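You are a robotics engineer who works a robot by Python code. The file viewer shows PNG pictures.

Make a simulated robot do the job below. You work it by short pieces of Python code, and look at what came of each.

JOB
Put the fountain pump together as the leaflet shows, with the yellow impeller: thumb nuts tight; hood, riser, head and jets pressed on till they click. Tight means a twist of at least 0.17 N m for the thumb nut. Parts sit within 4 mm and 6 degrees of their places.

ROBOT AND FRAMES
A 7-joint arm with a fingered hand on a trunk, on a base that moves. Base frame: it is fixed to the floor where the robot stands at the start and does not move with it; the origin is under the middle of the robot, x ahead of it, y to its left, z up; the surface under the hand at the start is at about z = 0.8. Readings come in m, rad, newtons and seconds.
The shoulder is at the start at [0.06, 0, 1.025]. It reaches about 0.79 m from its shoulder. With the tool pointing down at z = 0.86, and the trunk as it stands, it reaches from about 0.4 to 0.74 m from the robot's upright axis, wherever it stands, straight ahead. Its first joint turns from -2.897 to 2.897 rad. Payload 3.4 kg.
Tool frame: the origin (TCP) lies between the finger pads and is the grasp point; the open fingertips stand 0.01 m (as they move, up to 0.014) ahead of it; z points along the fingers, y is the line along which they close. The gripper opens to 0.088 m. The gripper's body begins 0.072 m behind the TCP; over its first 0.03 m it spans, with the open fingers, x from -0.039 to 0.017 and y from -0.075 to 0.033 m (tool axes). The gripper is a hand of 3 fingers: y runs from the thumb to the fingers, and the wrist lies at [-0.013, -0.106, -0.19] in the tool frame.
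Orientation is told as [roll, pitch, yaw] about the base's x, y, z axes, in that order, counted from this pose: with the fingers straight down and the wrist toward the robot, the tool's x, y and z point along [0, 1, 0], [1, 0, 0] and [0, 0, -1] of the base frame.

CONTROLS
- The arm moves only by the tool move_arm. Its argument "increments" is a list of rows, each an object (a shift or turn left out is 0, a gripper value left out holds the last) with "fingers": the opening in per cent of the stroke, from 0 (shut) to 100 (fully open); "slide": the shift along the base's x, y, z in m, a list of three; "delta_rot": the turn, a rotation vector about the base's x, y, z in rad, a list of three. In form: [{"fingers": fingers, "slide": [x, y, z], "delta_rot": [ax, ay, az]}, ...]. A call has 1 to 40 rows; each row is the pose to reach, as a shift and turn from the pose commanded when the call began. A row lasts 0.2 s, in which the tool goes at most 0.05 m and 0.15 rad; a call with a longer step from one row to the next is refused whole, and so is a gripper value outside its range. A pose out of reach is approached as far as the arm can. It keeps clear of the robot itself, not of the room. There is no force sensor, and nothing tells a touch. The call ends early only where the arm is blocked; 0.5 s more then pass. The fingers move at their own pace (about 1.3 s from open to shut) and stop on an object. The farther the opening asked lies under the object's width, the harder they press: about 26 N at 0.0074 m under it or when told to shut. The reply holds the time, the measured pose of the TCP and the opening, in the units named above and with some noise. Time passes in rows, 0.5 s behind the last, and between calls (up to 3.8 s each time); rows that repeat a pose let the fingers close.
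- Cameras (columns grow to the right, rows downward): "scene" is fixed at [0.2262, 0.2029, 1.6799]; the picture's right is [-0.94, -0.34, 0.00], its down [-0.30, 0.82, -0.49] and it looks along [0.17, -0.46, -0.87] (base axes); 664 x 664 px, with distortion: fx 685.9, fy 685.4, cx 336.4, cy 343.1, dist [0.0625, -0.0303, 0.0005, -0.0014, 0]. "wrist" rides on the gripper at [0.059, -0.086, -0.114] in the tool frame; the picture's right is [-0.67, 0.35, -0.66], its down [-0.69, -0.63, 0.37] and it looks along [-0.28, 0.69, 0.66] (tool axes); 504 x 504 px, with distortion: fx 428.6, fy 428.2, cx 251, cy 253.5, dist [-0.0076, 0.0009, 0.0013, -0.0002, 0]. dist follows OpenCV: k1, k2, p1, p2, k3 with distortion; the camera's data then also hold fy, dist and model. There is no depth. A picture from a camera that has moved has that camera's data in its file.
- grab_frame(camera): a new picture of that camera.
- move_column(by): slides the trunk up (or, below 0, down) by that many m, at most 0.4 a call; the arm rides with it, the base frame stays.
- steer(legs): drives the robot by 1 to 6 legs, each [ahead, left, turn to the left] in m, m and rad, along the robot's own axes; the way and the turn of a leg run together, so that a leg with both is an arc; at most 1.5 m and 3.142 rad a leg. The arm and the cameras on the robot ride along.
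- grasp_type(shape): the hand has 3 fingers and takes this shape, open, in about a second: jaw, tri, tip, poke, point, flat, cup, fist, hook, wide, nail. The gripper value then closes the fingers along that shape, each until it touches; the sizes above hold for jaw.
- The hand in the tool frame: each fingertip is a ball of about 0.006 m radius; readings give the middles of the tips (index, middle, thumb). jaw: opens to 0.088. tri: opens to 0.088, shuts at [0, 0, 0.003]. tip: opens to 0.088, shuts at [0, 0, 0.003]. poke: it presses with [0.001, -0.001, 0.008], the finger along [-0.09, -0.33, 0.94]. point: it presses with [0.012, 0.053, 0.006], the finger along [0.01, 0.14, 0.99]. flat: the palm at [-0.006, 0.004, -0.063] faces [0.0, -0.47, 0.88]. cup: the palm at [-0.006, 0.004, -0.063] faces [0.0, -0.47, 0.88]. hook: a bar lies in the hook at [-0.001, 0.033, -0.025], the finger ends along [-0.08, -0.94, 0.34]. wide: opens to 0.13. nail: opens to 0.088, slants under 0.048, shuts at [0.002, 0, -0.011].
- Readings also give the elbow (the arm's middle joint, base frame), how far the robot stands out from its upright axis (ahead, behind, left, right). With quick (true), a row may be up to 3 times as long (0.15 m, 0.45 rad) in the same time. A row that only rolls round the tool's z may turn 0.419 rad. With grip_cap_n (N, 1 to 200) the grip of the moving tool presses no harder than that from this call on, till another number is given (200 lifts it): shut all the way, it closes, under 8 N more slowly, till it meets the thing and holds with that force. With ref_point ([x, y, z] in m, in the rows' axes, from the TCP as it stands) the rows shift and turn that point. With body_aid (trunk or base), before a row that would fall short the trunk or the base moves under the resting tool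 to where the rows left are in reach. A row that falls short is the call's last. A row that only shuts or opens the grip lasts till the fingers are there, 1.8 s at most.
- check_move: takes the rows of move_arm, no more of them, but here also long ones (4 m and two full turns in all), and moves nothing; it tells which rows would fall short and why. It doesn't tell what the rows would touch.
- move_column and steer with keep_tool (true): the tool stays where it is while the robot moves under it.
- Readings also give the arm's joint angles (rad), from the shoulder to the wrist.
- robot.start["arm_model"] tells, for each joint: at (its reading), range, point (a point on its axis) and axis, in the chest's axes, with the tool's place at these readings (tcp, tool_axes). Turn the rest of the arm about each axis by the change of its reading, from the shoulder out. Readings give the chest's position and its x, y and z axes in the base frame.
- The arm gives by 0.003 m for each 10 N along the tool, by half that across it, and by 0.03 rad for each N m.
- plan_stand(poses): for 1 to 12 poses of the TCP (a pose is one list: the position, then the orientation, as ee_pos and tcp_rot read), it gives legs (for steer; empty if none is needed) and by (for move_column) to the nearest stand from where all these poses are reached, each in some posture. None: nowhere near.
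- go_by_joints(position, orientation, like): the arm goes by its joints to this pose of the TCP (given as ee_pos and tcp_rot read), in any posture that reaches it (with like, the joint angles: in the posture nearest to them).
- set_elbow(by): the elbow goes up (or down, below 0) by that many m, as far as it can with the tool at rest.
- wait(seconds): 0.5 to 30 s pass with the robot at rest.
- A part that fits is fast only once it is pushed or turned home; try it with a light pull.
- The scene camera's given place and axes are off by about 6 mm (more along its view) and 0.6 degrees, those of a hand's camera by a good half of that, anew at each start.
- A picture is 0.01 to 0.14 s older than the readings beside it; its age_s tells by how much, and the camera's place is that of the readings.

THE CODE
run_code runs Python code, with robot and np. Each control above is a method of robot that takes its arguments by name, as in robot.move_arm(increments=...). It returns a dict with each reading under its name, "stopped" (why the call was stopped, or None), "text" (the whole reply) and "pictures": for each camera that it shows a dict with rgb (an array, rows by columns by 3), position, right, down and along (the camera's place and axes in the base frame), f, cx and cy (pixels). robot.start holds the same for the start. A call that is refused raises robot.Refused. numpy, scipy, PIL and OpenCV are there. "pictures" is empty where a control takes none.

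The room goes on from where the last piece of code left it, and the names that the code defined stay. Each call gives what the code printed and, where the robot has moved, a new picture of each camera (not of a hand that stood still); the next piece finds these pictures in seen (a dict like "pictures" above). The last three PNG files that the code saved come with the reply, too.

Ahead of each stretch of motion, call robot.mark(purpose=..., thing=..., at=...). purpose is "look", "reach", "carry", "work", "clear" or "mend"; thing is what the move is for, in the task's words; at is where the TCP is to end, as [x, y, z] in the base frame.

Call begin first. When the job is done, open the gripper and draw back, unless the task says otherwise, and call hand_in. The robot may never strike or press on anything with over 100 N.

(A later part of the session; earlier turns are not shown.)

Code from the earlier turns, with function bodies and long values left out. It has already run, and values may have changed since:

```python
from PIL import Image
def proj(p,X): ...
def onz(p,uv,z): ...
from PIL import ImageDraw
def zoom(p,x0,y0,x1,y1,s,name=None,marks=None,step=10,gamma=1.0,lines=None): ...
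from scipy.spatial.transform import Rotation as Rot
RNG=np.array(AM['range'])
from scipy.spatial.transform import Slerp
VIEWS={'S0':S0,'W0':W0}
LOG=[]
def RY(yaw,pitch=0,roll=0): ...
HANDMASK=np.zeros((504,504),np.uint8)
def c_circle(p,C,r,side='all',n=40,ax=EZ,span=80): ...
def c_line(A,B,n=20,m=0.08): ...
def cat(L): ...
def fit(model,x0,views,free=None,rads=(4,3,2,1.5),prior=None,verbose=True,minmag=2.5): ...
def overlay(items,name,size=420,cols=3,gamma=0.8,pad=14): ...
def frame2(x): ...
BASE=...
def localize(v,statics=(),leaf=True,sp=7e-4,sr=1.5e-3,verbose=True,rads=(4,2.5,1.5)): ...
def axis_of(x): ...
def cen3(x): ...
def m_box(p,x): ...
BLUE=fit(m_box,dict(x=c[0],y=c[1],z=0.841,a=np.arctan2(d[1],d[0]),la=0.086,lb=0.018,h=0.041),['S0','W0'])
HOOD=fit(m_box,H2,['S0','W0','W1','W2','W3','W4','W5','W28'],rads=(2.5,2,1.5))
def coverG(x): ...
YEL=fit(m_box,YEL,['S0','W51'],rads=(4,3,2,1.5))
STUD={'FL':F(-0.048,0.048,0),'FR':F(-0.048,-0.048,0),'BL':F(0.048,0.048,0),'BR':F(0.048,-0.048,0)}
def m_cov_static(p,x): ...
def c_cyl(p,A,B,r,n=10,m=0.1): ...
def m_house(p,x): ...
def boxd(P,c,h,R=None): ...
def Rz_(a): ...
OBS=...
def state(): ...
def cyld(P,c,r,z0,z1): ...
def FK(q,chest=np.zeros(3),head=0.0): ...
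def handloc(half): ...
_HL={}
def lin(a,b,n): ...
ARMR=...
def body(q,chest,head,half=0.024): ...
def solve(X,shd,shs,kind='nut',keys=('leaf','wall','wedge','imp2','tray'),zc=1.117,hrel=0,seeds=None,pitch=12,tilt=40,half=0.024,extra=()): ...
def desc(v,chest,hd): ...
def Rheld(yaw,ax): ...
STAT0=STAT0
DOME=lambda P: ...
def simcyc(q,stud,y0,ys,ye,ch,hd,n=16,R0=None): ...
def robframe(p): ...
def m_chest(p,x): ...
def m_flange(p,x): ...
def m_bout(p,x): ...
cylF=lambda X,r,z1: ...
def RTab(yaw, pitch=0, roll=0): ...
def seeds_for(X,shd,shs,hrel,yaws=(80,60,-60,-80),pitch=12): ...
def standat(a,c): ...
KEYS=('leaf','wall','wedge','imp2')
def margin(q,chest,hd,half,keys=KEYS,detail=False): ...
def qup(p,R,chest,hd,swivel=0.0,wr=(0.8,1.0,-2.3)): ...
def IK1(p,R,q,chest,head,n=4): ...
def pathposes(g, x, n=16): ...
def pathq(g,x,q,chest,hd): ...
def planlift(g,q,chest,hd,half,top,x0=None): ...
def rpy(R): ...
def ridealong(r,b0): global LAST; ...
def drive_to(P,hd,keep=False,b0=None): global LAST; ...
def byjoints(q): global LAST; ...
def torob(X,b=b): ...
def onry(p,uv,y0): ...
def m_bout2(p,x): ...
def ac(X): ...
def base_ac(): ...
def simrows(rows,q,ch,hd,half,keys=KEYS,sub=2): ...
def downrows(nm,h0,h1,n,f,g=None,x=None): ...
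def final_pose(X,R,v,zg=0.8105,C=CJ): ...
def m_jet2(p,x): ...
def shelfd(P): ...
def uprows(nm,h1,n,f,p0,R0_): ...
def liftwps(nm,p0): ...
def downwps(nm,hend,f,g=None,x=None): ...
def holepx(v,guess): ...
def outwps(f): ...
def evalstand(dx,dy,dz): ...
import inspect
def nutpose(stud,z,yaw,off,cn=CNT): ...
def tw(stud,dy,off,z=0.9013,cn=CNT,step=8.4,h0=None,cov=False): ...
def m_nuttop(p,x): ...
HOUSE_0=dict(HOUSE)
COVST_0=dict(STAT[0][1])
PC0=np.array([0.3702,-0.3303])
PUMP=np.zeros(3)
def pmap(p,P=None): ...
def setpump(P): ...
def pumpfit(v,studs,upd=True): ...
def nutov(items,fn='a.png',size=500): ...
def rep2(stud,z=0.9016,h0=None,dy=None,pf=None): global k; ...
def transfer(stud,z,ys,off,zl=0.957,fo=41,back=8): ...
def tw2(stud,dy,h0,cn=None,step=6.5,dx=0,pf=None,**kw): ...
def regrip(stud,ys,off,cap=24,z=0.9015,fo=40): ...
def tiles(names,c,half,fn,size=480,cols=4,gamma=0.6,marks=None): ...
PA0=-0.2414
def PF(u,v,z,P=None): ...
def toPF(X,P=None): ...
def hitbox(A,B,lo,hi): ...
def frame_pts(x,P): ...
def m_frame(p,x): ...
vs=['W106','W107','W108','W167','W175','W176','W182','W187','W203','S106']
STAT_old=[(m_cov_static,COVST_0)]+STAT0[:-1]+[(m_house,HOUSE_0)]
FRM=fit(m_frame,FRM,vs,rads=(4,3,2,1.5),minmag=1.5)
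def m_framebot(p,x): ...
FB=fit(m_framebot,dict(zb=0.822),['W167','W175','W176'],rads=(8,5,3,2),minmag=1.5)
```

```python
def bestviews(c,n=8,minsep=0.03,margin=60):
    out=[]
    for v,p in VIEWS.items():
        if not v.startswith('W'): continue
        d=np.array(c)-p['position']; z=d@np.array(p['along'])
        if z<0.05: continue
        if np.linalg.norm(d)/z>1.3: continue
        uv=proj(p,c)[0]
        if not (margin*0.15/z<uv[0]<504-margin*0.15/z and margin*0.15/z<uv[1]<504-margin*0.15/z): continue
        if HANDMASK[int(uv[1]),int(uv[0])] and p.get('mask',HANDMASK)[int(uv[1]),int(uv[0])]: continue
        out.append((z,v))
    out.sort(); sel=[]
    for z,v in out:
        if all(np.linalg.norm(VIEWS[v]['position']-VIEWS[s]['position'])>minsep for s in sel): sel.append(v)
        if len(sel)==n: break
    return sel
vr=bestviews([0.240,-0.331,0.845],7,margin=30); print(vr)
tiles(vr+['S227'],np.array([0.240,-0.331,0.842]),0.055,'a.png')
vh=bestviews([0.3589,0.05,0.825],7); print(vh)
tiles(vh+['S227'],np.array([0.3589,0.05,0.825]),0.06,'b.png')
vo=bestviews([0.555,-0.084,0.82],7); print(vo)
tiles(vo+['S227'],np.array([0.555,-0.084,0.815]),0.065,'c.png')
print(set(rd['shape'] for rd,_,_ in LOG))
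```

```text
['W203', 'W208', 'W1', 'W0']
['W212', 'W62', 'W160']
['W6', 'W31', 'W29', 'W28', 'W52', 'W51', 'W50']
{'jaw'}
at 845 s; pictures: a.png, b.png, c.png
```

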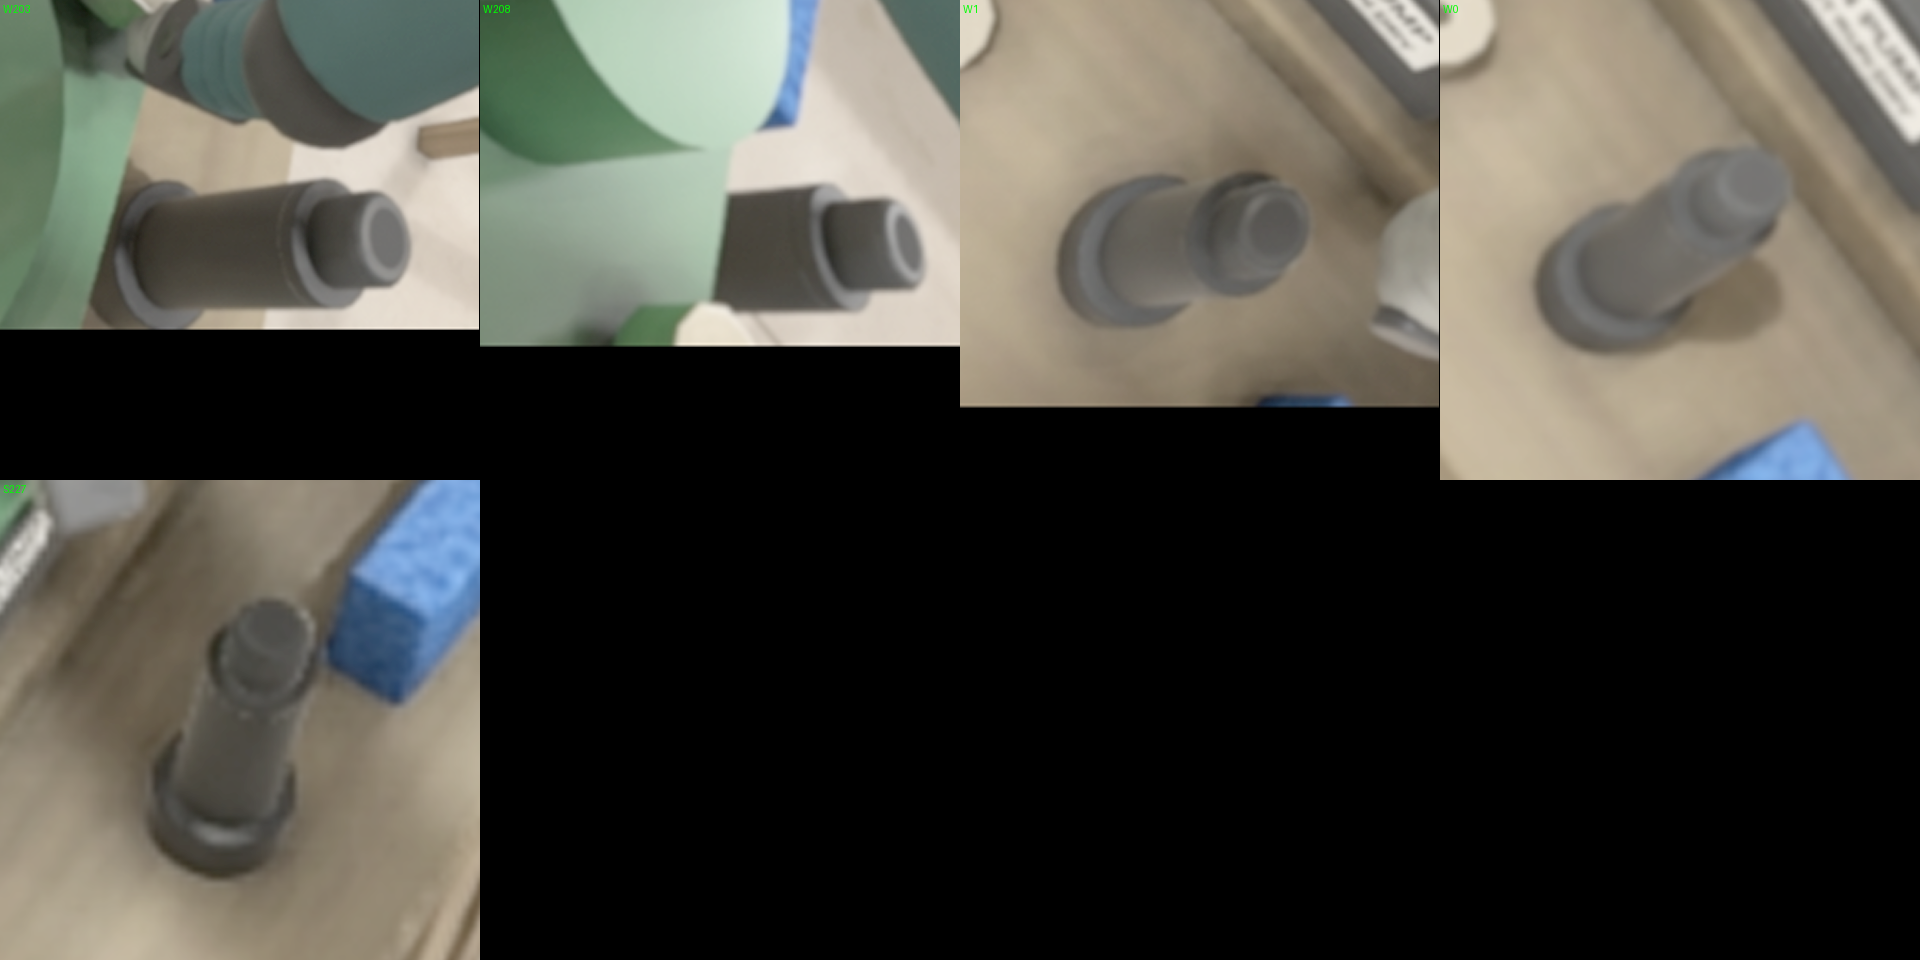

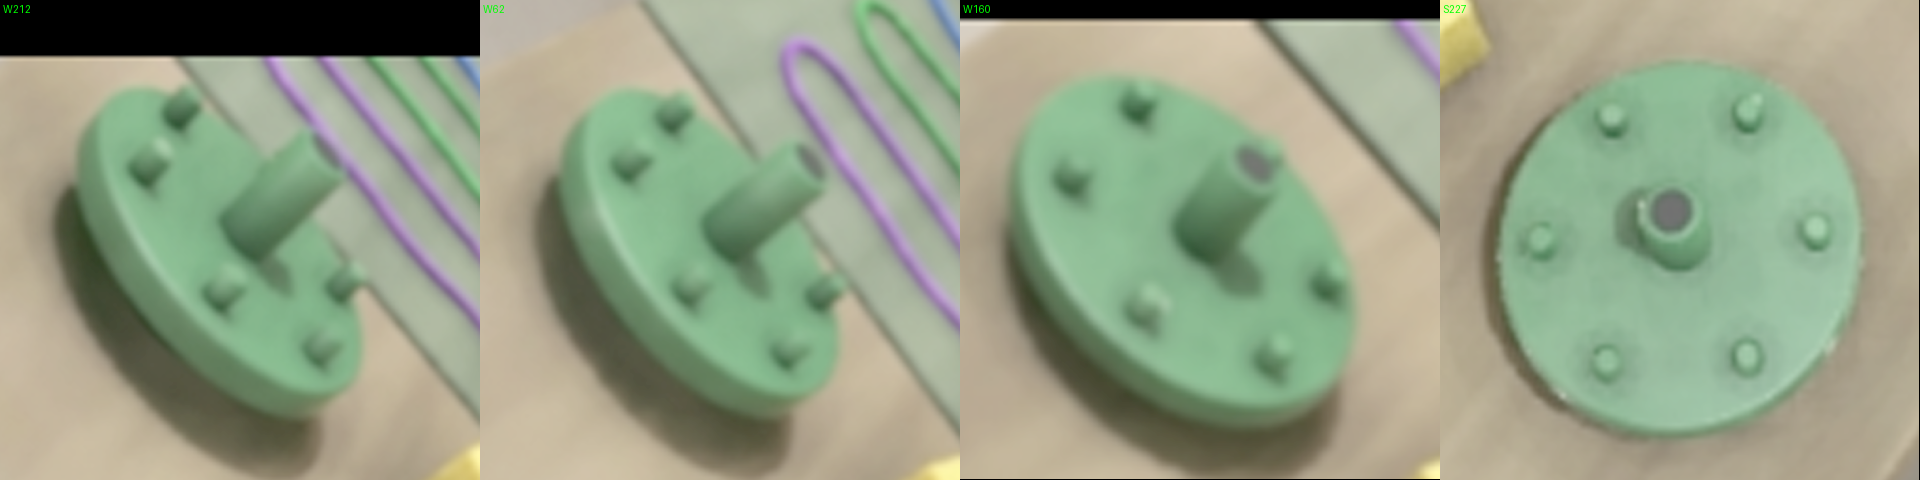

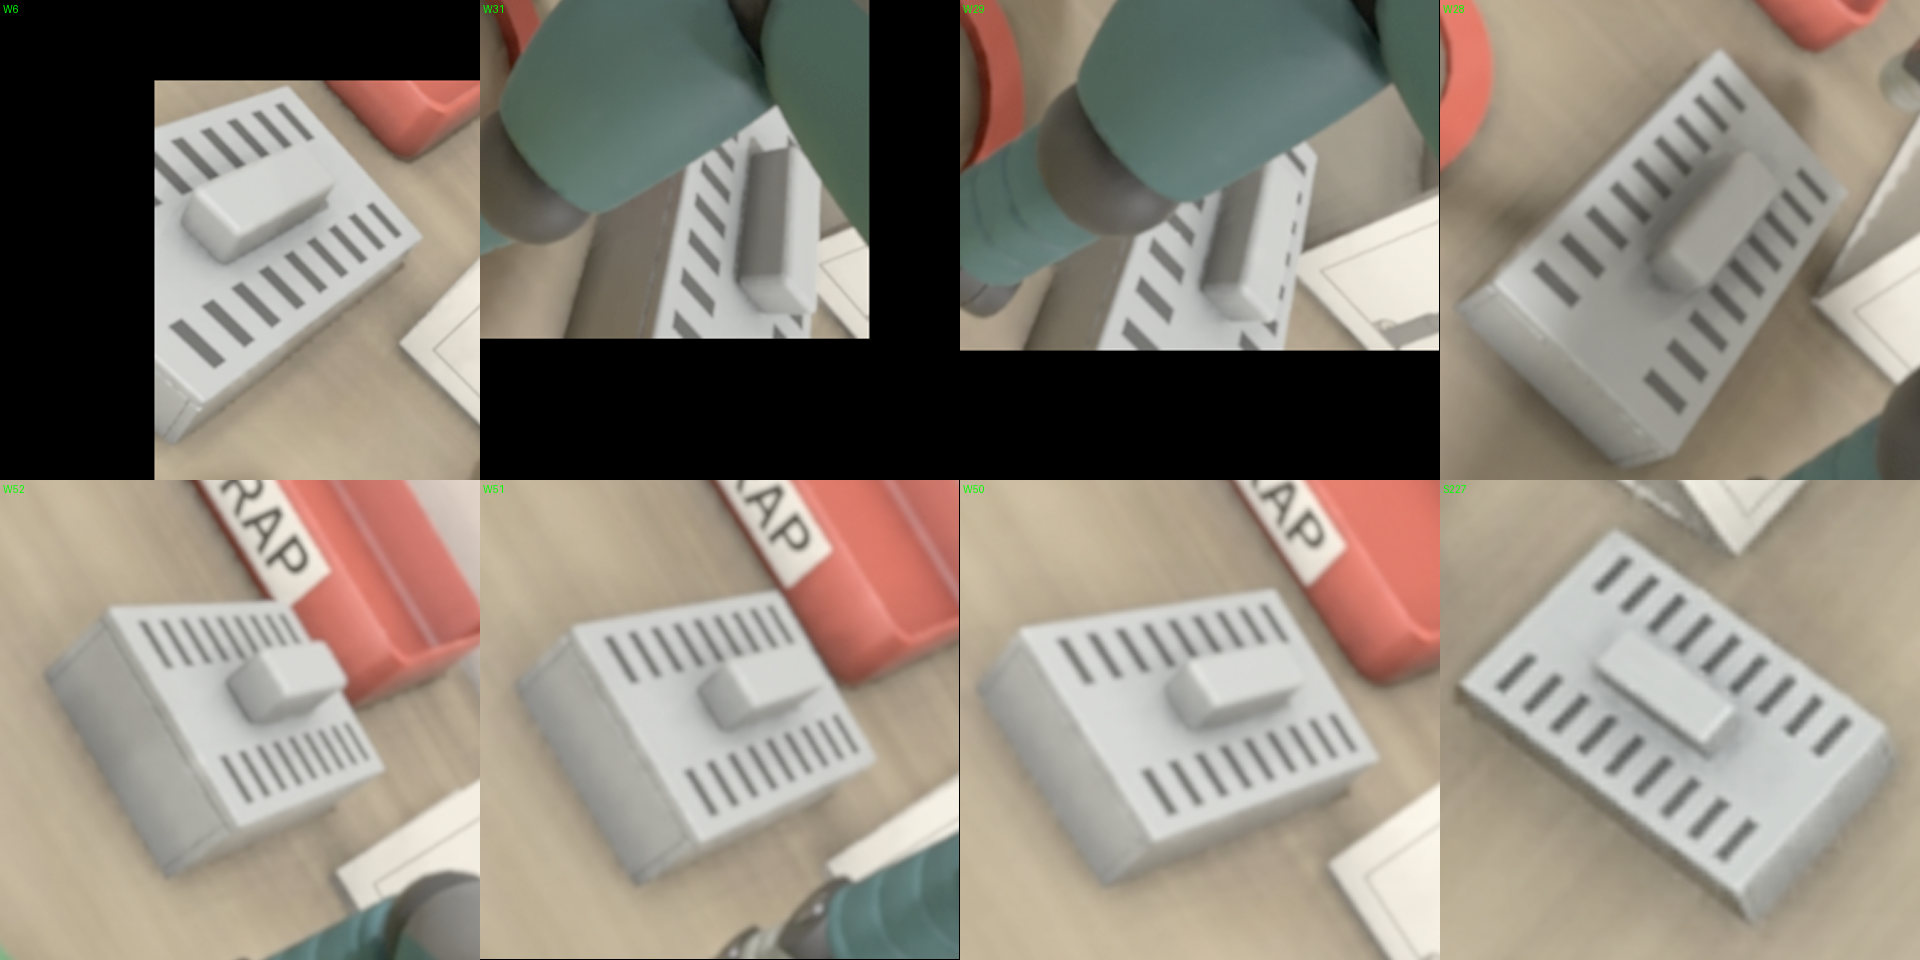

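```python
def m_riser(p,x):
    c=cen3(x); a=axis_of(x); d=lambda h:c-a*h   # c = top of the spigot
    L=[c_circle(p,d(0.001),x['rs']-0.0004,'far',ax=a,n=14,span=70),c_cyl(p,d(0.002),d(x['hs']),x['rs'],n=6,m=0.2),
       c_circle(p,d(x['hs']),x['rs'],'near',ax=a,n=10,span=65),c_cyl(p,d(x['hs']),d(x['H']-x['hb']),x['rt'],n=22,m=0.06),
       c_circle(p,d(x['H']-x['hb']),x['rt'],'near',ax=a,n=12,span=70),c_cyl(p,d(x['H']-x['hb']),d(x['H']),x['rb'],n=5,m=0.2),c_circle(p,d(x['H']),x['rb'],'near',ax=a,n=20,span=75)]
    return L
RIS=dict(x=0.240,y=-0.331,z=0.883,rs=0.008,hs=0.014,rt=0.0112,H=0.083,hb=0.014,rb=0.0155)
for v in ['W0','W1']:
    print(v, 'raw' in VIEWS[v])
RIS=fit(m_riser,RIS,['W203','W1','W0','S227','S220'],rads=(5,4,3,2,1.5),minmag=1.5)
def m_head(p,x):
    c=cen3(x); a=axis_of(x); d=lambda h:c-a*h; G,_=coverG(x)   # c = top of the centre tube
    L=[c_circle(p,c,x['rbore'],ax=a,n=12),c_cyl(p,d(0.001),d(x['ht']),x['rt'],n=8,m=0.15),c_circle(p,d(x['ht']),x['rt'],'near',ax=a,n=10,span=65),
       c_circle(p,d(x['ht']+0.0005),x['rd']-0.0003,'far',ax=a,n=40,span=80),c_circle(p,d(x['ht']+x['td']),x['rd']-0.0003,'near',ax=a,n=40,span=80)]
    if not x.get('nosp'):
        for i in range(6):
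            u,v=x['rc']*np.cos(i*np.pi/3),x['rc']*np.sin(i*np.pi/3); A=G(u,v,-x['ht']); B=G(u,v,-x['ht']+x['hp'])
            L+=[c_circle(p,A,x['rp'],'near',ax=a,n=6,span=70),c_cyl(p,A,B,x['rp'],n=3,m=0.25)]
    return L
print(onz(VIEWS['S227'],[[proj(VIEWS['S227'],[0.3589,0.05,0.825])[0][0]+28,proj(VIEWS['S227'],[0.3589,0.05,0.825])[0][1]-2.3]],0.833)-np.array([0.3589,0.05,0]))
HEAD=dict(x=0.3589,y=0.050,z=0.8557,a=np.radians(17),rbore=0.005,rt=0.0075,ht=0.030,rd=0.045,td=0.010,rc=0.034,rp=0.0037,hp=0.009)
overlay([(v,m_riser,RIS) for v in ['W203','W1','W0','S227']]+[(v,m_head,HEAD) for v in ['W212','W62','W160','S227']],'a.png',size=480,cols=4,gamma=0.6)
```

```text
W0 True
W1 True
{'x': (0.2391, 0.0), 'y': (-0.3295, 0.0), 'z': (0.8837, 0.0001), 'rs': (0.009, 0.0), 'hs': (0.0134, 0.0002), 'rt': (0.0123, 0.0), 'H': (0.0833, 0.0002), 'hb': (0.0154, 0.0002), 'rb': (0.0167, 0.0001)} n 551 med 0.32
[-0.0319 -0.0128  0.833 ]
at 845 s; pictures: a.png
```

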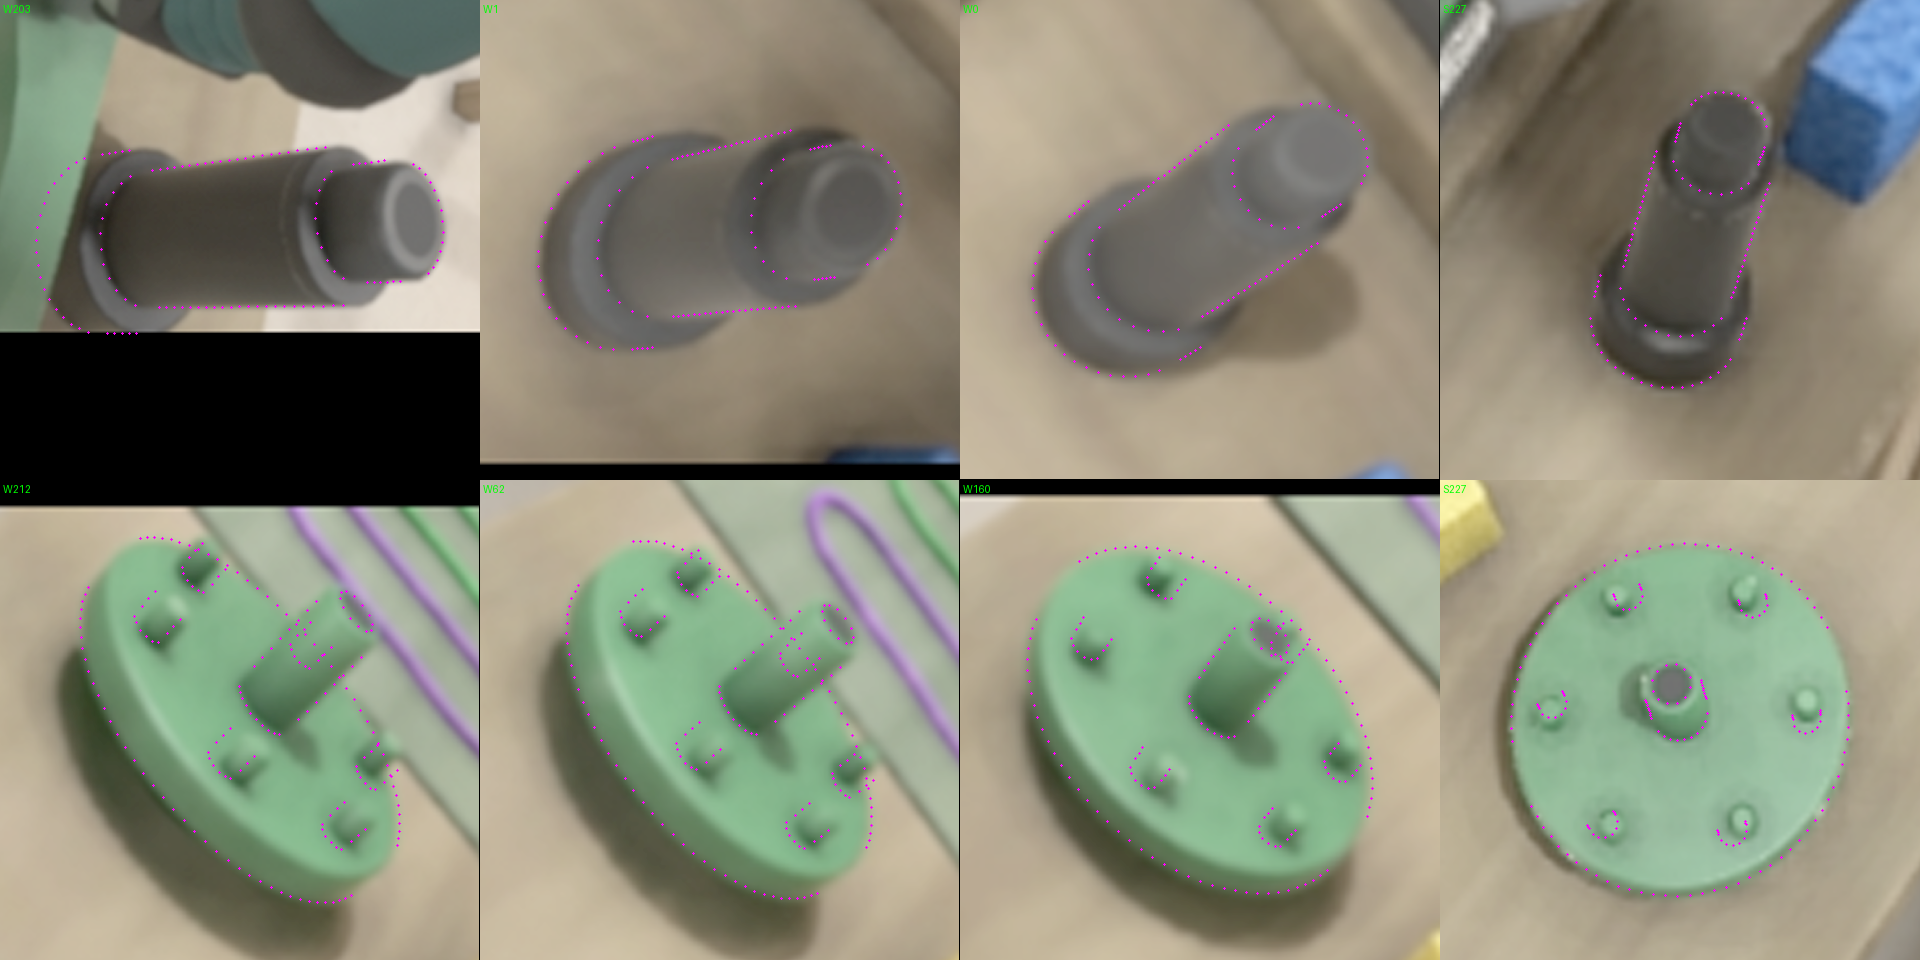

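```python
HEAD['a']=np.radians(20); HEAD['rp']=0.0033
HEAD=fit(m_head,HEAD,['W212','W62','W160','S227','S220'],free=['x','y','z','a','rbore','rt','ht','rd','td','rc','rp'],rads=(3,2,1.5),minmag=1.5)
def m_handle(p,x):
    F=frame2(HOOD); d=dict(x=HOOD['x']+x['dx'],y=HOOD['y']+x['dy'],a=HOOD['a'],z=x['z'],la=x['la'],lb=x['lb'],h=x['z']-HOOD['z']); return m_box(p,d)
print(HOOD,YEL,BLUE)
HAN=fit(m_handle,dict(dx=0,dy=0,z=0.834,la=0.038,lb=0.014),['W6','W28','W50','W52','W29','S227'],rads=(5,3,2,1.5),minmag=1.0)
Y2=fit(m_box,dict(YEL),['S227','W212','W213','W160'],rads=(3,2,1.5))
B2=fit(m_box,dict(BLUE),['S220','W0','W1'],rads=(3,2,1.5))
overlay([(v,m_head,HEAD) for v in ['W212','W160','S227']]+[(v,m_handle,HAN) for v in ['W6','W28','W50','W29']]+[('S227',m_box,Y2),('W213',m_box,Y2),('S220',m_box,B2),('W0',m_box,B2)],'a.png',size=480,cols=4,gamma=0.6)
```

```text
{'x': (0.3586, 0.0), 'y': (0.0491, 0.0001), 'z': (0.8563, 0.0001), 'a': (0.3895, 0.0016), 'rbore': (0.0048, 0.0001), 'rt': (0.0077, 0.0), 'ht': (0.0301, 0.0001), 'rd': (0.0441, 0.0), 'td': (0.0107, 0.0001), 'rc': (0.0338, 0.0), 'rp': (0.0037, 0.0)} n 846 med 0.25
{'x': np.float64(0.5551599675942336), 'y': np.float64(-0.0839042432144467), 'z': np.float64(0.8241714711781661), 'a': np.float64(-0.29180099077748317), 'la': np.float64(0.09949665837215972), 'lb': np.float64(0.05874447456328888), 'h': np.float64(0.025177114251173503)} {'x': np.float64(0.46169913824256453), 'y': np.float64(0.05005696751657798), 'z': np.float64(0.8409349558699502), 'a': np.float64(-2.158825218411905), 'la': np.float64(0.08996521114938442), 'lb': np.float64(0.02180063170311416), 'h': np.float64(0.03892675221589545)} {'x': np.float64(0.2021552813112227), 'y': np.float64(-0.4185062599309528), 'z': np.float64(0.8419411632540169), 'a': np.float64(-1.884463170514247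), 'la': np.float64(0.0892557274200954), 'lb': np.float64(0.02180406543258477), 'h': np.float64(0.03971435677646058)}
{'dx': (0.0003, 0.0), 'dy': (-0.0002, 0.0), 'z': (0.8376, 0.0), 'la': (0.0385, 0.0001), 'lb': (0.0137, 0.0)} n 678 med 0.38
{'x': (0.4617, 0.0), 'y': (0.0499, 0.0001), 'z': (0.8408, 0.0001), 'a': (-2.1578, 0.0009), 'la': (0.0904, 0.0001), 'lb': (0.022, 0.0), 'h': (0.0413, 0.0002)} n 491 med 0.18
{'x': (0.2025, 0.0001), 'y': (-0.4175, 0.0002), 'z': (0.8419, 0.0002), 'a': (-1.8819, 0.0017), 'la': (0.087, 0.0002), 'lb': (0.0218, 0.0001), 'h': (0.0397, 0.0003)} n 208 med 0.17
at 845 s; pictures: a.png
```

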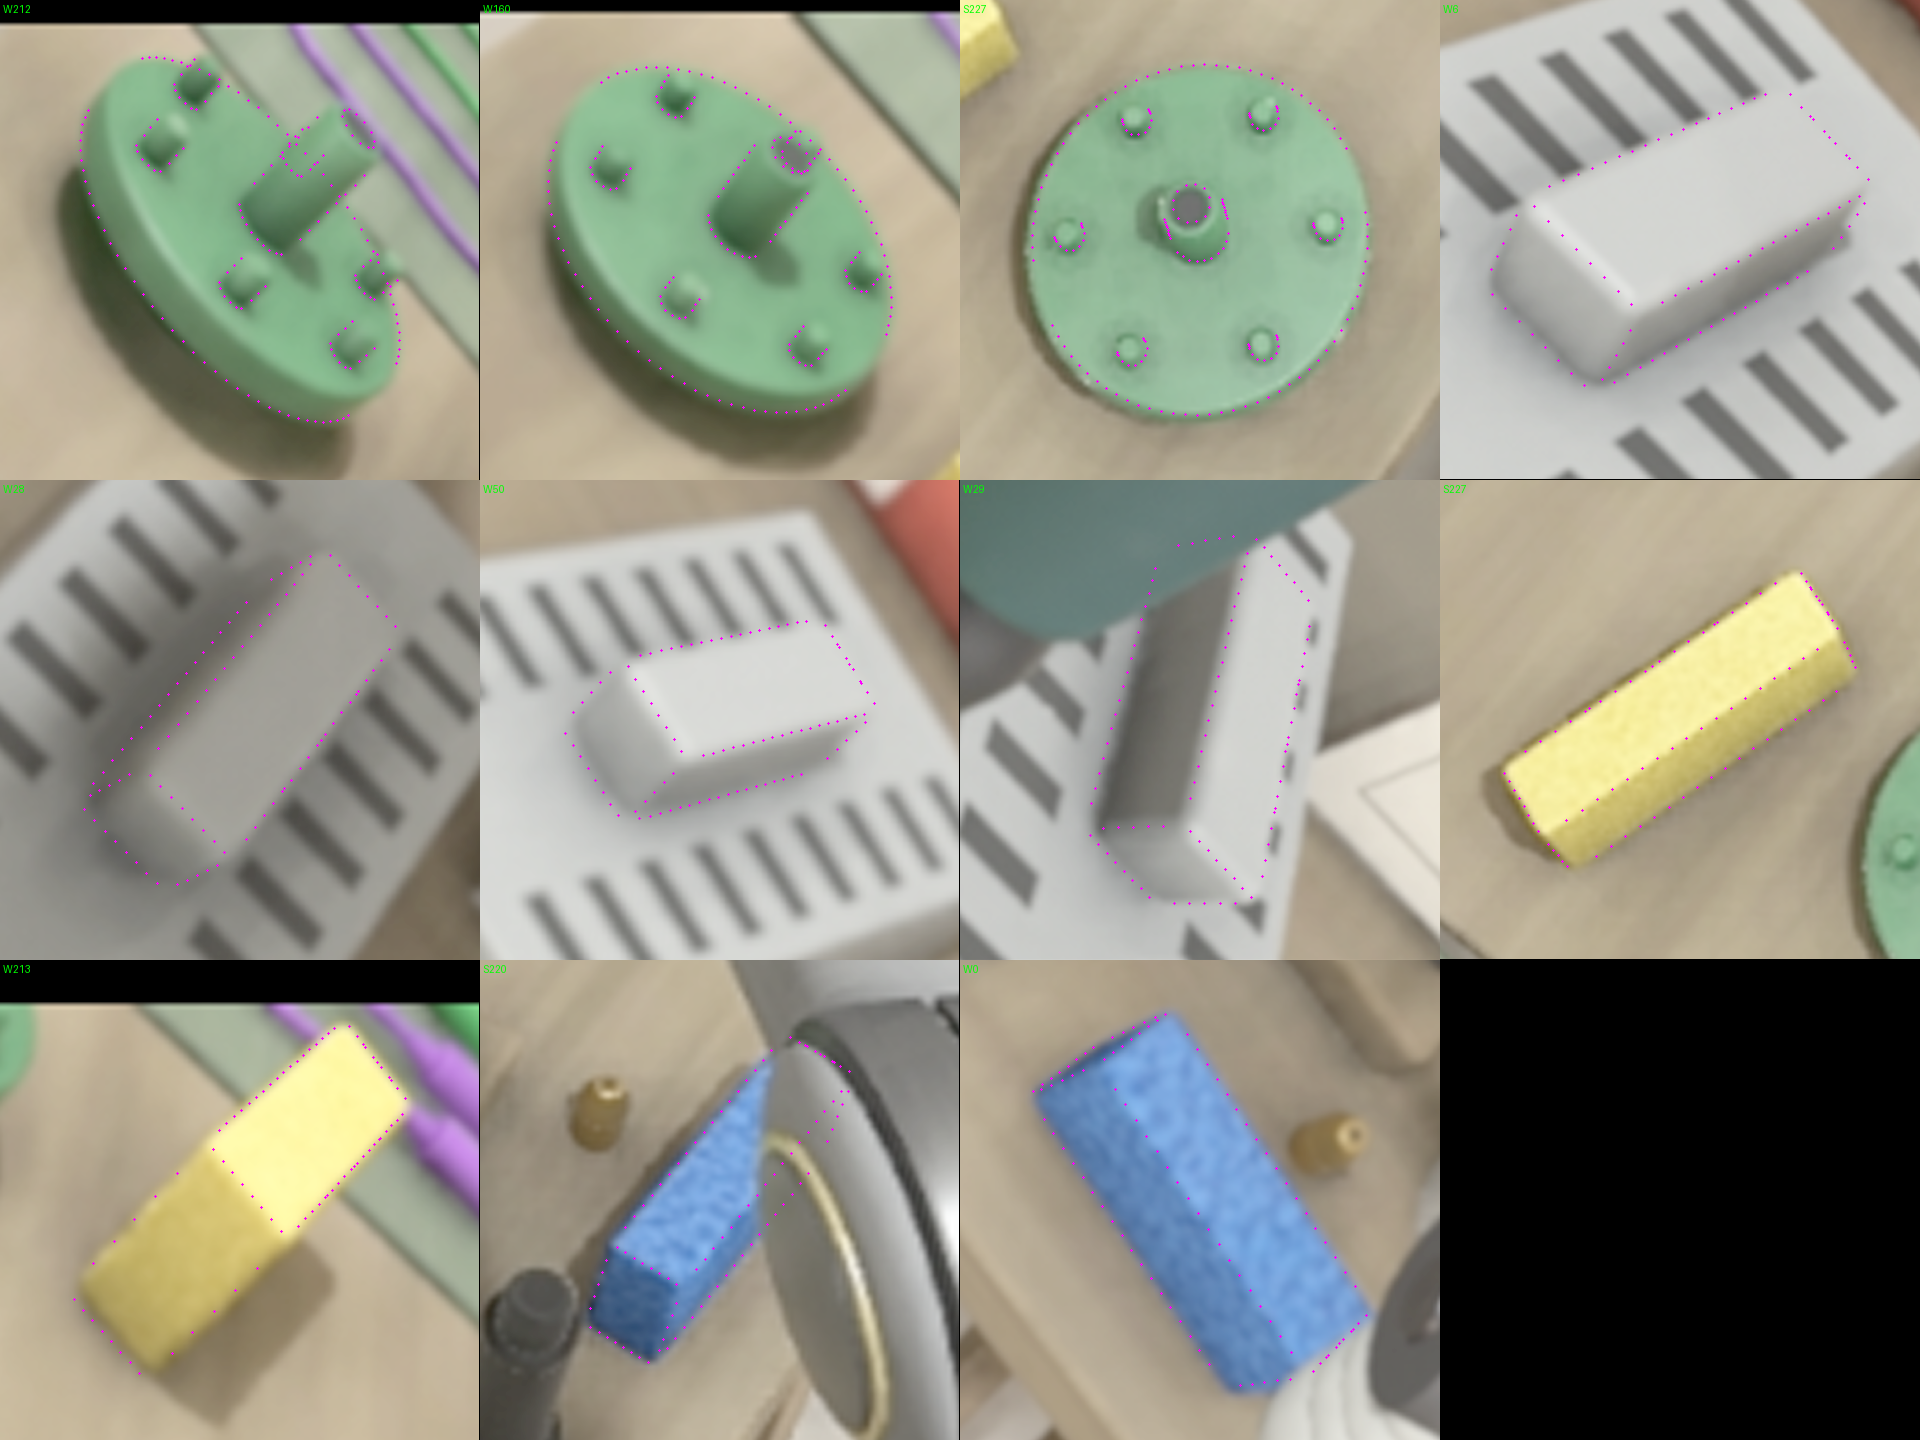

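```python
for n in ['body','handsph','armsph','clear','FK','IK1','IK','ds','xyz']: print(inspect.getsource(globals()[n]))
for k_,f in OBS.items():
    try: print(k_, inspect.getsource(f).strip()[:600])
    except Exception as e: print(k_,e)
print(ARMR,KEYS,_HL)
```

```text
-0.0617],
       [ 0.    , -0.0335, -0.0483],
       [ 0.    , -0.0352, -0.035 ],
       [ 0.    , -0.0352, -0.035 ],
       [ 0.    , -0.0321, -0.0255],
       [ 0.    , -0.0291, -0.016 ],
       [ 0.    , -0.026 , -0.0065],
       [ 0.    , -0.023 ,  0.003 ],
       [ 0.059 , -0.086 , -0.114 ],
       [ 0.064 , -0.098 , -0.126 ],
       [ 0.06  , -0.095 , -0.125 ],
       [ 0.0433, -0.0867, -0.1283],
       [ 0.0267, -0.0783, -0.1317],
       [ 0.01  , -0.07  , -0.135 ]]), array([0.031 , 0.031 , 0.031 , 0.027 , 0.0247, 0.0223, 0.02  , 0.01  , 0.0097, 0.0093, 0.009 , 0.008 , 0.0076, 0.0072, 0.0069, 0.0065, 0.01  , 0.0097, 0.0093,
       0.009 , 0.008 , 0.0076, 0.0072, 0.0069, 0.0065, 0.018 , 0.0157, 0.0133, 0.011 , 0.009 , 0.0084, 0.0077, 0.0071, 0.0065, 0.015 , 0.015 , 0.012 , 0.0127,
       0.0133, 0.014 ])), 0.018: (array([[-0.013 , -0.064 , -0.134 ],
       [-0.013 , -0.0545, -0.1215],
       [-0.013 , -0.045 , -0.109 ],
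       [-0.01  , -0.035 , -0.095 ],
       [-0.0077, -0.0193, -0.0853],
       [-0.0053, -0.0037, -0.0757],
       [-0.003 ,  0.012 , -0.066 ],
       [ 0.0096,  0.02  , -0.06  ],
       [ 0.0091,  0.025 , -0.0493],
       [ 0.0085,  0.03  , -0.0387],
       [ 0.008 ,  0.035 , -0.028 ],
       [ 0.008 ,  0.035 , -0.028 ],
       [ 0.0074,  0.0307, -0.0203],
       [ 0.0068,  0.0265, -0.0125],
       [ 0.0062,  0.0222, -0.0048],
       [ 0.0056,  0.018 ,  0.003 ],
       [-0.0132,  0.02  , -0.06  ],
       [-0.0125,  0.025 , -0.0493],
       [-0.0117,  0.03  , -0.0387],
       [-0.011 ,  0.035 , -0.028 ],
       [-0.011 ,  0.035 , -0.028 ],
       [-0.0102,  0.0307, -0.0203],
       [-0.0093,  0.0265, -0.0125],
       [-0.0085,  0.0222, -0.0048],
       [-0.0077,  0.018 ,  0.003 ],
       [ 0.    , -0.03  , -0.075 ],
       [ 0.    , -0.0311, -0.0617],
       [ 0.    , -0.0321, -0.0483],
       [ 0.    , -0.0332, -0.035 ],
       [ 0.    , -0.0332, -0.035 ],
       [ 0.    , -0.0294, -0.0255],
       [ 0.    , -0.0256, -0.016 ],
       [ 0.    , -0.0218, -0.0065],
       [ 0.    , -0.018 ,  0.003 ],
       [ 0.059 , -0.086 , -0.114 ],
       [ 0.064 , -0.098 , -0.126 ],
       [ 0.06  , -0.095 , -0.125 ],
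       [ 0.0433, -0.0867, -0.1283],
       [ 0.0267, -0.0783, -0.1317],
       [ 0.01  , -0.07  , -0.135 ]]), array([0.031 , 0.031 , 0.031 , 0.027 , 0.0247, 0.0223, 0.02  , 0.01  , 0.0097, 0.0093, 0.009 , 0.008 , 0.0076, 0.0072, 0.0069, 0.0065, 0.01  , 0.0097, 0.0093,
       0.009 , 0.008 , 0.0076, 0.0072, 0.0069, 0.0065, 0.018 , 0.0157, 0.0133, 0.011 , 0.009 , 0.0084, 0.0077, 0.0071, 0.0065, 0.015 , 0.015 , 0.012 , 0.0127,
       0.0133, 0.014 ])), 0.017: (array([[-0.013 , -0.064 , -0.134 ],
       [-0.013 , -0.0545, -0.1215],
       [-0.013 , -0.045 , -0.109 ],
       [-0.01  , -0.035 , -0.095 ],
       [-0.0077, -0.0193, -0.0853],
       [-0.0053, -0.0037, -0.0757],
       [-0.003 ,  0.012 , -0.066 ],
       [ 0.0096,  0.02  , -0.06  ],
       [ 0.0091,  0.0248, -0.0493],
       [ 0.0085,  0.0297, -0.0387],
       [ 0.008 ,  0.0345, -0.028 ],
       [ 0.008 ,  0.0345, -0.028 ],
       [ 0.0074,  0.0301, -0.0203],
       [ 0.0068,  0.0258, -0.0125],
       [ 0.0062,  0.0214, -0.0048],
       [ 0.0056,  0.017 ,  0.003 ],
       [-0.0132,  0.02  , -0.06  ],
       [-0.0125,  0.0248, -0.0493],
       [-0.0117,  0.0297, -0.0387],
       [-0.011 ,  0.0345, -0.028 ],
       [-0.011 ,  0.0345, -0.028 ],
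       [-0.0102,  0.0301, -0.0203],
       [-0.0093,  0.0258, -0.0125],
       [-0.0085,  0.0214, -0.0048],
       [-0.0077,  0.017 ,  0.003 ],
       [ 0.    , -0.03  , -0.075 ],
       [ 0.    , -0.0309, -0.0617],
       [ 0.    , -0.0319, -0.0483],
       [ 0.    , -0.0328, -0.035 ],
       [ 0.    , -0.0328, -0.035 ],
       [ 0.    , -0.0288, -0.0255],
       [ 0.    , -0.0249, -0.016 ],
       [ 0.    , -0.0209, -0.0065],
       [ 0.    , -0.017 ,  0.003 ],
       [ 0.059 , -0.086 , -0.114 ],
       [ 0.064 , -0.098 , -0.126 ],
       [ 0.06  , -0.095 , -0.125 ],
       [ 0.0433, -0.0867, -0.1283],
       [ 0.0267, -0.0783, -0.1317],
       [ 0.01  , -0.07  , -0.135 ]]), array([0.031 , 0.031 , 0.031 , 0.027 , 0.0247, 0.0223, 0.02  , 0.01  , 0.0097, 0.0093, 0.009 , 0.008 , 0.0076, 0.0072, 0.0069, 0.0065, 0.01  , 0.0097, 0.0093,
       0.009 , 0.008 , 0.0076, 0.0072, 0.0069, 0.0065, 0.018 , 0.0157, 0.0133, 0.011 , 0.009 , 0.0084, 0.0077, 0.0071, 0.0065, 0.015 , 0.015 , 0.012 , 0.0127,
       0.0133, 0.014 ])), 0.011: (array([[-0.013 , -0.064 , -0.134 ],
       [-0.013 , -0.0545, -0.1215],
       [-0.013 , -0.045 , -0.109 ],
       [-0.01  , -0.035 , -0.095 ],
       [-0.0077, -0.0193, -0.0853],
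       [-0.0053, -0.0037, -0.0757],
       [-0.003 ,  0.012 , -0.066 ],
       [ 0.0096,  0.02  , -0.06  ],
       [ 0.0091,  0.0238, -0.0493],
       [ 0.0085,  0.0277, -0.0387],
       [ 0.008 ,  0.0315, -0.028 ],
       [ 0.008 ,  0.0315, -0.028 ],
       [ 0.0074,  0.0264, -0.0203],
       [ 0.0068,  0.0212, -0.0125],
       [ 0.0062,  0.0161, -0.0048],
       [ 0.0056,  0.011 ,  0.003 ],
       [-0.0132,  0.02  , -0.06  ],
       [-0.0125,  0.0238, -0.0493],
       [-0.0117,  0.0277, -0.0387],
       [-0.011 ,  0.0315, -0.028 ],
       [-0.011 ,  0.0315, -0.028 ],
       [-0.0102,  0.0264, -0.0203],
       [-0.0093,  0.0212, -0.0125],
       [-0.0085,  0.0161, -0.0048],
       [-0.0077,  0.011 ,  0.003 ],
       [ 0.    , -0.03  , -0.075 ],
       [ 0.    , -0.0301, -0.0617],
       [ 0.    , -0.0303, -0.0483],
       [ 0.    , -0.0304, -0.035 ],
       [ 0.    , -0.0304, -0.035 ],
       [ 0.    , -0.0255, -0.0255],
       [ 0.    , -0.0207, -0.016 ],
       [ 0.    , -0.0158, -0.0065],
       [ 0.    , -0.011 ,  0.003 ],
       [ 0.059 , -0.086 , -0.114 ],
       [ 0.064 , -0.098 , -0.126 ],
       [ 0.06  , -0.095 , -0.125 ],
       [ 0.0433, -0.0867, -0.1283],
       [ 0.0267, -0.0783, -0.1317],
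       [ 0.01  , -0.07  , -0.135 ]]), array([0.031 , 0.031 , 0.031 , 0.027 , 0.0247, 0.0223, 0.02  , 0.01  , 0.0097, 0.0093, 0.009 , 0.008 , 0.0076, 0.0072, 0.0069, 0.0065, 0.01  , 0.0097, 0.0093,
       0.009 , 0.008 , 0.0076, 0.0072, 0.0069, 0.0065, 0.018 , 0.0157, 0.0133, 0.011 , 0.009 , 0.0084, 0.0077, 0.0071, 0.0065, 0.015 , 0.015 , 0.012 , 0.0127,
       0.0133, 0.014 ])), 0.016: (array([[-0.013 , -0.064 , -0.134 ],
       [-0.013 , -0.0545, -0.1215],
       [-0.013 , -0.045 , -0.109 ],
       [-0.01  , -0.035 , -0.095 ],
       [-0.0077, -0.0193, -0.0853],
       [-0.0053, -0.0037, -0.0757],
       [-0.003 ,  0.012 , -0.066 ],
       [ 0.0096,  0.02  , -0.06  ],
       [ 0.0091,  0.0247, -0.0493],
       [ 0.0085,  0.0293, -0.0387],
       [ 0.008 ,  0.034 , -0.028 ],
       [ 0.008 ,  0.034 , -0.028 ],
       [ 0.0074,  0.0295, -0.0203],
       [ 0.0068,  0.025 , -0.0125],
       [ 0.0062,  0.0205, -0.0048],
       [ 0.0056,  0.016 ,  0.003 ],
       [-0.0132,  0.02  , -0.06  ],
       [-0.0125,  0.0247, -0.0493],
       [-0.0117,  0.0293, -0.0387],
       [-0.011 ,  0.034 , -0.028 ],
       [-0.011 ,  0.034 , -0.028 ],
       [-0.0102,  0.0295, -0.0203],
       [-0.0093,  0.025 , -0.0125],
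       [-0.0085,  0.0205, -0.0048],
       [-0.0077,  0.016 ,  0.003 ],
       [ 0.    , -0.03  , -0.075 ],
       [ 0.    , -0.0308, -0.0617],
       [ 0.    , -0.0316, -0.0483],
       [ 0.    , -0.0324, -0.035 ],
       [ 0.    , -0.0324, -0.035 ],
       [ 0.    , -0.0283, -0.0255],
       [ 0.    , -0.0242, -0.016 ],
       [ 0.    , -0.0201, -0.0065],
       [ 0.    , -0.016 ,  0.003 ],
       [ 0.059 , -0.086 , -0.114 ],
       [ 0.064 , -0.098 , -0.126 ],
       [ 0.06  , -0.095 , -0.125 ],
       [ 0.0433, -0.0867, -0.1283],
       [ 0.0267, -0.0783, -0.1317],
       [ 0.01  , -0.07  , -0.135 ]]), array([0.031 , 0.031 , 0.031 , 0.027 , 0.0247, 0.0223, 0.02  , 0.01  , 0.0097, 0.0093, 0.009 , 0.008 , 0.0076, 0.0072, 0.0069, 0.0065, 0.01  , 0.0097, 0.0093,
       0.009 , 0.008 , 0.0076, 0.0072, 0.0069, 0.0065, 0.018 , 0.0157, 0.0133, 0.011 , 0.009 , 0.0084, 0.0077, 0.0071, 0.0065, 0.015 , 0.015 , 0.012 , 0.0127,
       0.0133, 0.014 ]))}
at 845 s; pictures: none, as the robot has not moved
```

```python
def pc(): return PF(0,0,0)
def Rp(): return Rz_(PA0+PUMP[2])
OBS['pump']=lambda P:np.minimum.reduce([boxd(P,PF(0,0,0.844),np.array([0.062,0.062,0.044]),Rp()),cyld(P,pc(),0.035,0.88,0.914),cyld(P,pc(),0.009,0.9,0.929)]+[cyld(P,STUD[s],0.0128,0.88,0.902) for s in STUD])
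OBS['plate']=lambda P:boxd(P,PF(0,-0.03,0.8125),np.array([0.078,0.108,0.0125]),Rp())
OBS['frame']=lambda P:boxd(P,PF(0,-0.097,0.836),np.array([0.05,0.03,0.012]),Rp())
OBS['hoodon']=lambda P:np.minimum(boxd(P,PF(0,-0.097,0.849),np.array([0.05,0.03,0.024]),Rp()),boxd(P,PF(0,-0.097,0.88),np.array([0.02,0.007,0.0065]),Rp()))
OBS['riseron']=lambda P:cyld(P,pc(),0.017,0.91,0.998)
OBS['tower']=lambda P:np.minimum.reduce([cyld(P,pc(),0.017,0.91,1.0),cyld(P,pc(),0.045,0.999,1.011),cyld(P,pc(),0.0415,1.0,1.033),cyld(P,pc(),0.008,1.0,1.041)])
OBS['riser']=lambda P:cyld(P,np.array([RIS['x'],RIS['y'],0]),0.0135,0.8,0.884)
OBS['head']=lambda P:np.minimum(cyld(P,np.array([HEAD['x'],HEAD['y'],0]),0.045,0.8,0.836),cyld(P,np.array([HEAD['x'],HEAD['y'],0]),0.008,0.8,0.857))
OBS['blue']=lambda P:boxd(P,np.array([BLUE['x'],BLUE['y'],0.82]),np.array([0.045,0.011,0.021]),Rz_(BLUE['a']))
JETS={'JA':(0.465,-0.2388),'JB':(0.4729,-0.3888),'JC':(0.240,-0.4447),'JD':(0.2604,-0.1985),'JE':(0.3573,-0.546),'JF':(0.3105,-0.5261)}
print({j:np.round(toPF(np.r_[v,0])[:2],3).tolist() for j,v in JETS.items()})
q,ch,hd=state()
def reachq(p,R,q0,ch,hd,n=25):
    P,A,t,Rt=FK(q0,ch,hd); sl=Slerp([0,1],Rot.from_matrix([Rt,R])); qq=q0
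    for s in np.linspace(0,1,n)[1:]: qq=IK1(t+(p-t)*s,sl(s).as_matrix(),qq,ch,hd)
    return qq
def lim(q): return float(np.minimum(q-RNG[:,0],RNG[:,1]-q).min())
for cz in (0.924,1.10):
    c2=np.r_[ch[:2],cz]; q1=reachq(PF(0,0,1.05),RY(-10),q,c2,hd); print('chest',cz,np.round(q1,2))
    for j,v in JETS.items():
        o=[]
        for yaw in range(-120,121,15):
            qq=reachq(np.r_[v,0.812],RY(yaw),q1,c2,hd); d=margin(qq,c2,hd,0.018,('leaf','tower','pump','hoodon','plate','foams'),detail=True); kk_=min(d,key=lambda a:d[a][0])
            o.append('%d:%d%s%s'%(yaw,1000*d[kk_][0],kk_[:2],'!' if lim(qq)<0.1 else ''))
        print(j,' '.join(o))
```

```text
{'JA': [0.077, 0.11], 'JB': [0.117, -0.034], 'JC': [-0.098, -0.14], 'JD': [-0.132, 0.105], 'JE': [0.039, -0.213], 'JF': [-0.011, -0.204]}
chest 0.924 [ 0.28 -0.19 -0.34  1.69  0.3   1.09 -0.63]
JA -120:-2pl -105:-1pl -90:-2pl -75:-1pl -60:4pl -45:11pl -30:17pl -15:14to 0:-6to 15:-29to 30:-39to 45:-45to 60:-38to 75:-32to 90:-19to 105:-6to 120:8to
JB -120:-12le -105:-5le -90:8to -75:-8to -60:-38to -45:-45to -30:-45to -15:-43to 0:-26to 15:-15to 30:-10to 45:-11to 60:-18to 75:-32to 90:-42to 105:-31to! 120:70ho!
JC -120:2to -105:9pu -90:9pu -75:9pl -60:5pl -45:0pl -30:-4pl -15:-9pl 0:-7pl 15:-8pl 30:-9pl 45:-7pl 60:-4pl 75:2pl 90:9pl! 105:14pl! 120:10pl!
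JD -120:47pl -105:40pl! -90:32pl! -75:24pl! -60:20pl! -45:20pl! -30:19pl! -15:19pl! 0:24pl! 15:31pl! 30:40pl! 45:47pl! 60:44pu 75:32to 90:6to 105:-12to 120:-19to
JE -120:-17to -105:-11to -90:1to -75:22to -60:25ho -45:26ho -30:33ho -15:42ho 0:45fo 15:35fo 30:27fo 45:22fo 60:240pl! 75:236pl! 90:20pl! 105:123fo! 120:131to!
JF -120:0to -105:7to -90:20to -75:24ho -60:25ho -45:36ho -30:43ho -15:52pl 0:43pl 15:36pl 30:30pl 45:26pl 60:24pl 75:7pl 90:13fo! 105:240pl! 120:196pl!
chest 1.1 [ 0.16 -0.11 -0.49  2.18  0.56  0.58 -1.01]
JA -120:-2pl -105:-1pl -90:-2pl -75:-1pl -60:4pl -45:11pl -30:17pl! -15:13to 0:-13to 15:-36to 30:-43to 45:-43to 60:-33to 75:-14to 90:-1pu 105:6pl 120:13pl
JB -120:-12le -105:-5le -90:10le -75:-16to -60:-31to -45:-47to -30:-47to -15:-37to 0:-21to 15:-9to 30:-3le 45:2le 60:8le 75:3to 90:-21to 105:261fo! 120:-30to!
JC -120:1to -105:9pu -90:9pu! -75:9pl! -60:5pl -45:0pl -30:-4pl -15:-9pl 0:-7pl 15:-8pl 30:-9pl 45:-7pl 60:-4pl 75:2pl! 90:9pl! 105:14pl! 120:10pl!
JD -120:47pl -105:40pl! -90:32pl! -75:24pl! -60:20pl! -45:20pl! -30:19pl! -15:19pl! 0:24pl! 15:31pl! 30:40pl! 45:47pl! 60:44pu! 75:28to! 90:2to! 105:-17to! 120:-20to!
JE -120:-26to -105:-31to -90:-20to -75:30to -60:25ho -45:26ho -30:33ho -15:42ho 0:45fo 15:35fo 30:27fo 45:24fo 60:16pl 75:283pl! 90:286to! 105:34pl! 120:-31to!
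JF -120:-28to -105:-24to -90:25ho -75:24ho -60:25ho -45:36ho -30:43ho -15:52pl 0:43pl 15:36pl 30:30pl 45:26pl 60:24pl 75:16pl 90:8ho 105:286to! 120:235to!
at 845 s; pictures: none, as the robot has not moved
```

```python
def m_plate(p,x):
    P=p.get('pump',PUMP); G=lambda u,v,z: PF(u,v,z,P); L=[]
    if p['rgb'].shape[0]!=504:
        L+=[c_line(G(x['lu'],x['va'],0.8),G(-x['lu'],x['va'],0.8),20),c_line(G(-x['lu'],x['va'],0.8),G(-x['lu'],x['vb'],0.8),20),c_line(G(x['lu'],x['va'],0.825),G(x['lu'],0.055,0.825),4)]
    else:
        L+=[c_line(G(x['lu'],x['vb'],0.8),G(-x['lu'],x['vb'],0.8),20),c_line(G(x['lu'],x['vb'],0.8),G(x['lu'],x['vb'],0.825),5,0.2)]
    return L
PLT=dict(lu=0.074,va=0.074,vb=-0.139)
overlay([(v,m_plate,PLT) for v in ['S227','W175','W167']],'b.png',size=600,gamma=0.6,pad=30)
PLT=fit(m_plate,PLT,['S227','W175','W167'],rads=(6,4,3,2),minmag=1.0)
overlay([(v,m_plate,PLT) for v in ['S227','W175','W167']],'a.png',size=600,gamma=0.6,pad=30)
```

```text
{'lu': (0.0712, 0.0003), 'va': (0.0765, 0.0001), 'vb': (-0.141, 0.0)} n 75 med 0.18
at 845 s; pictures: b.png, a.png
```

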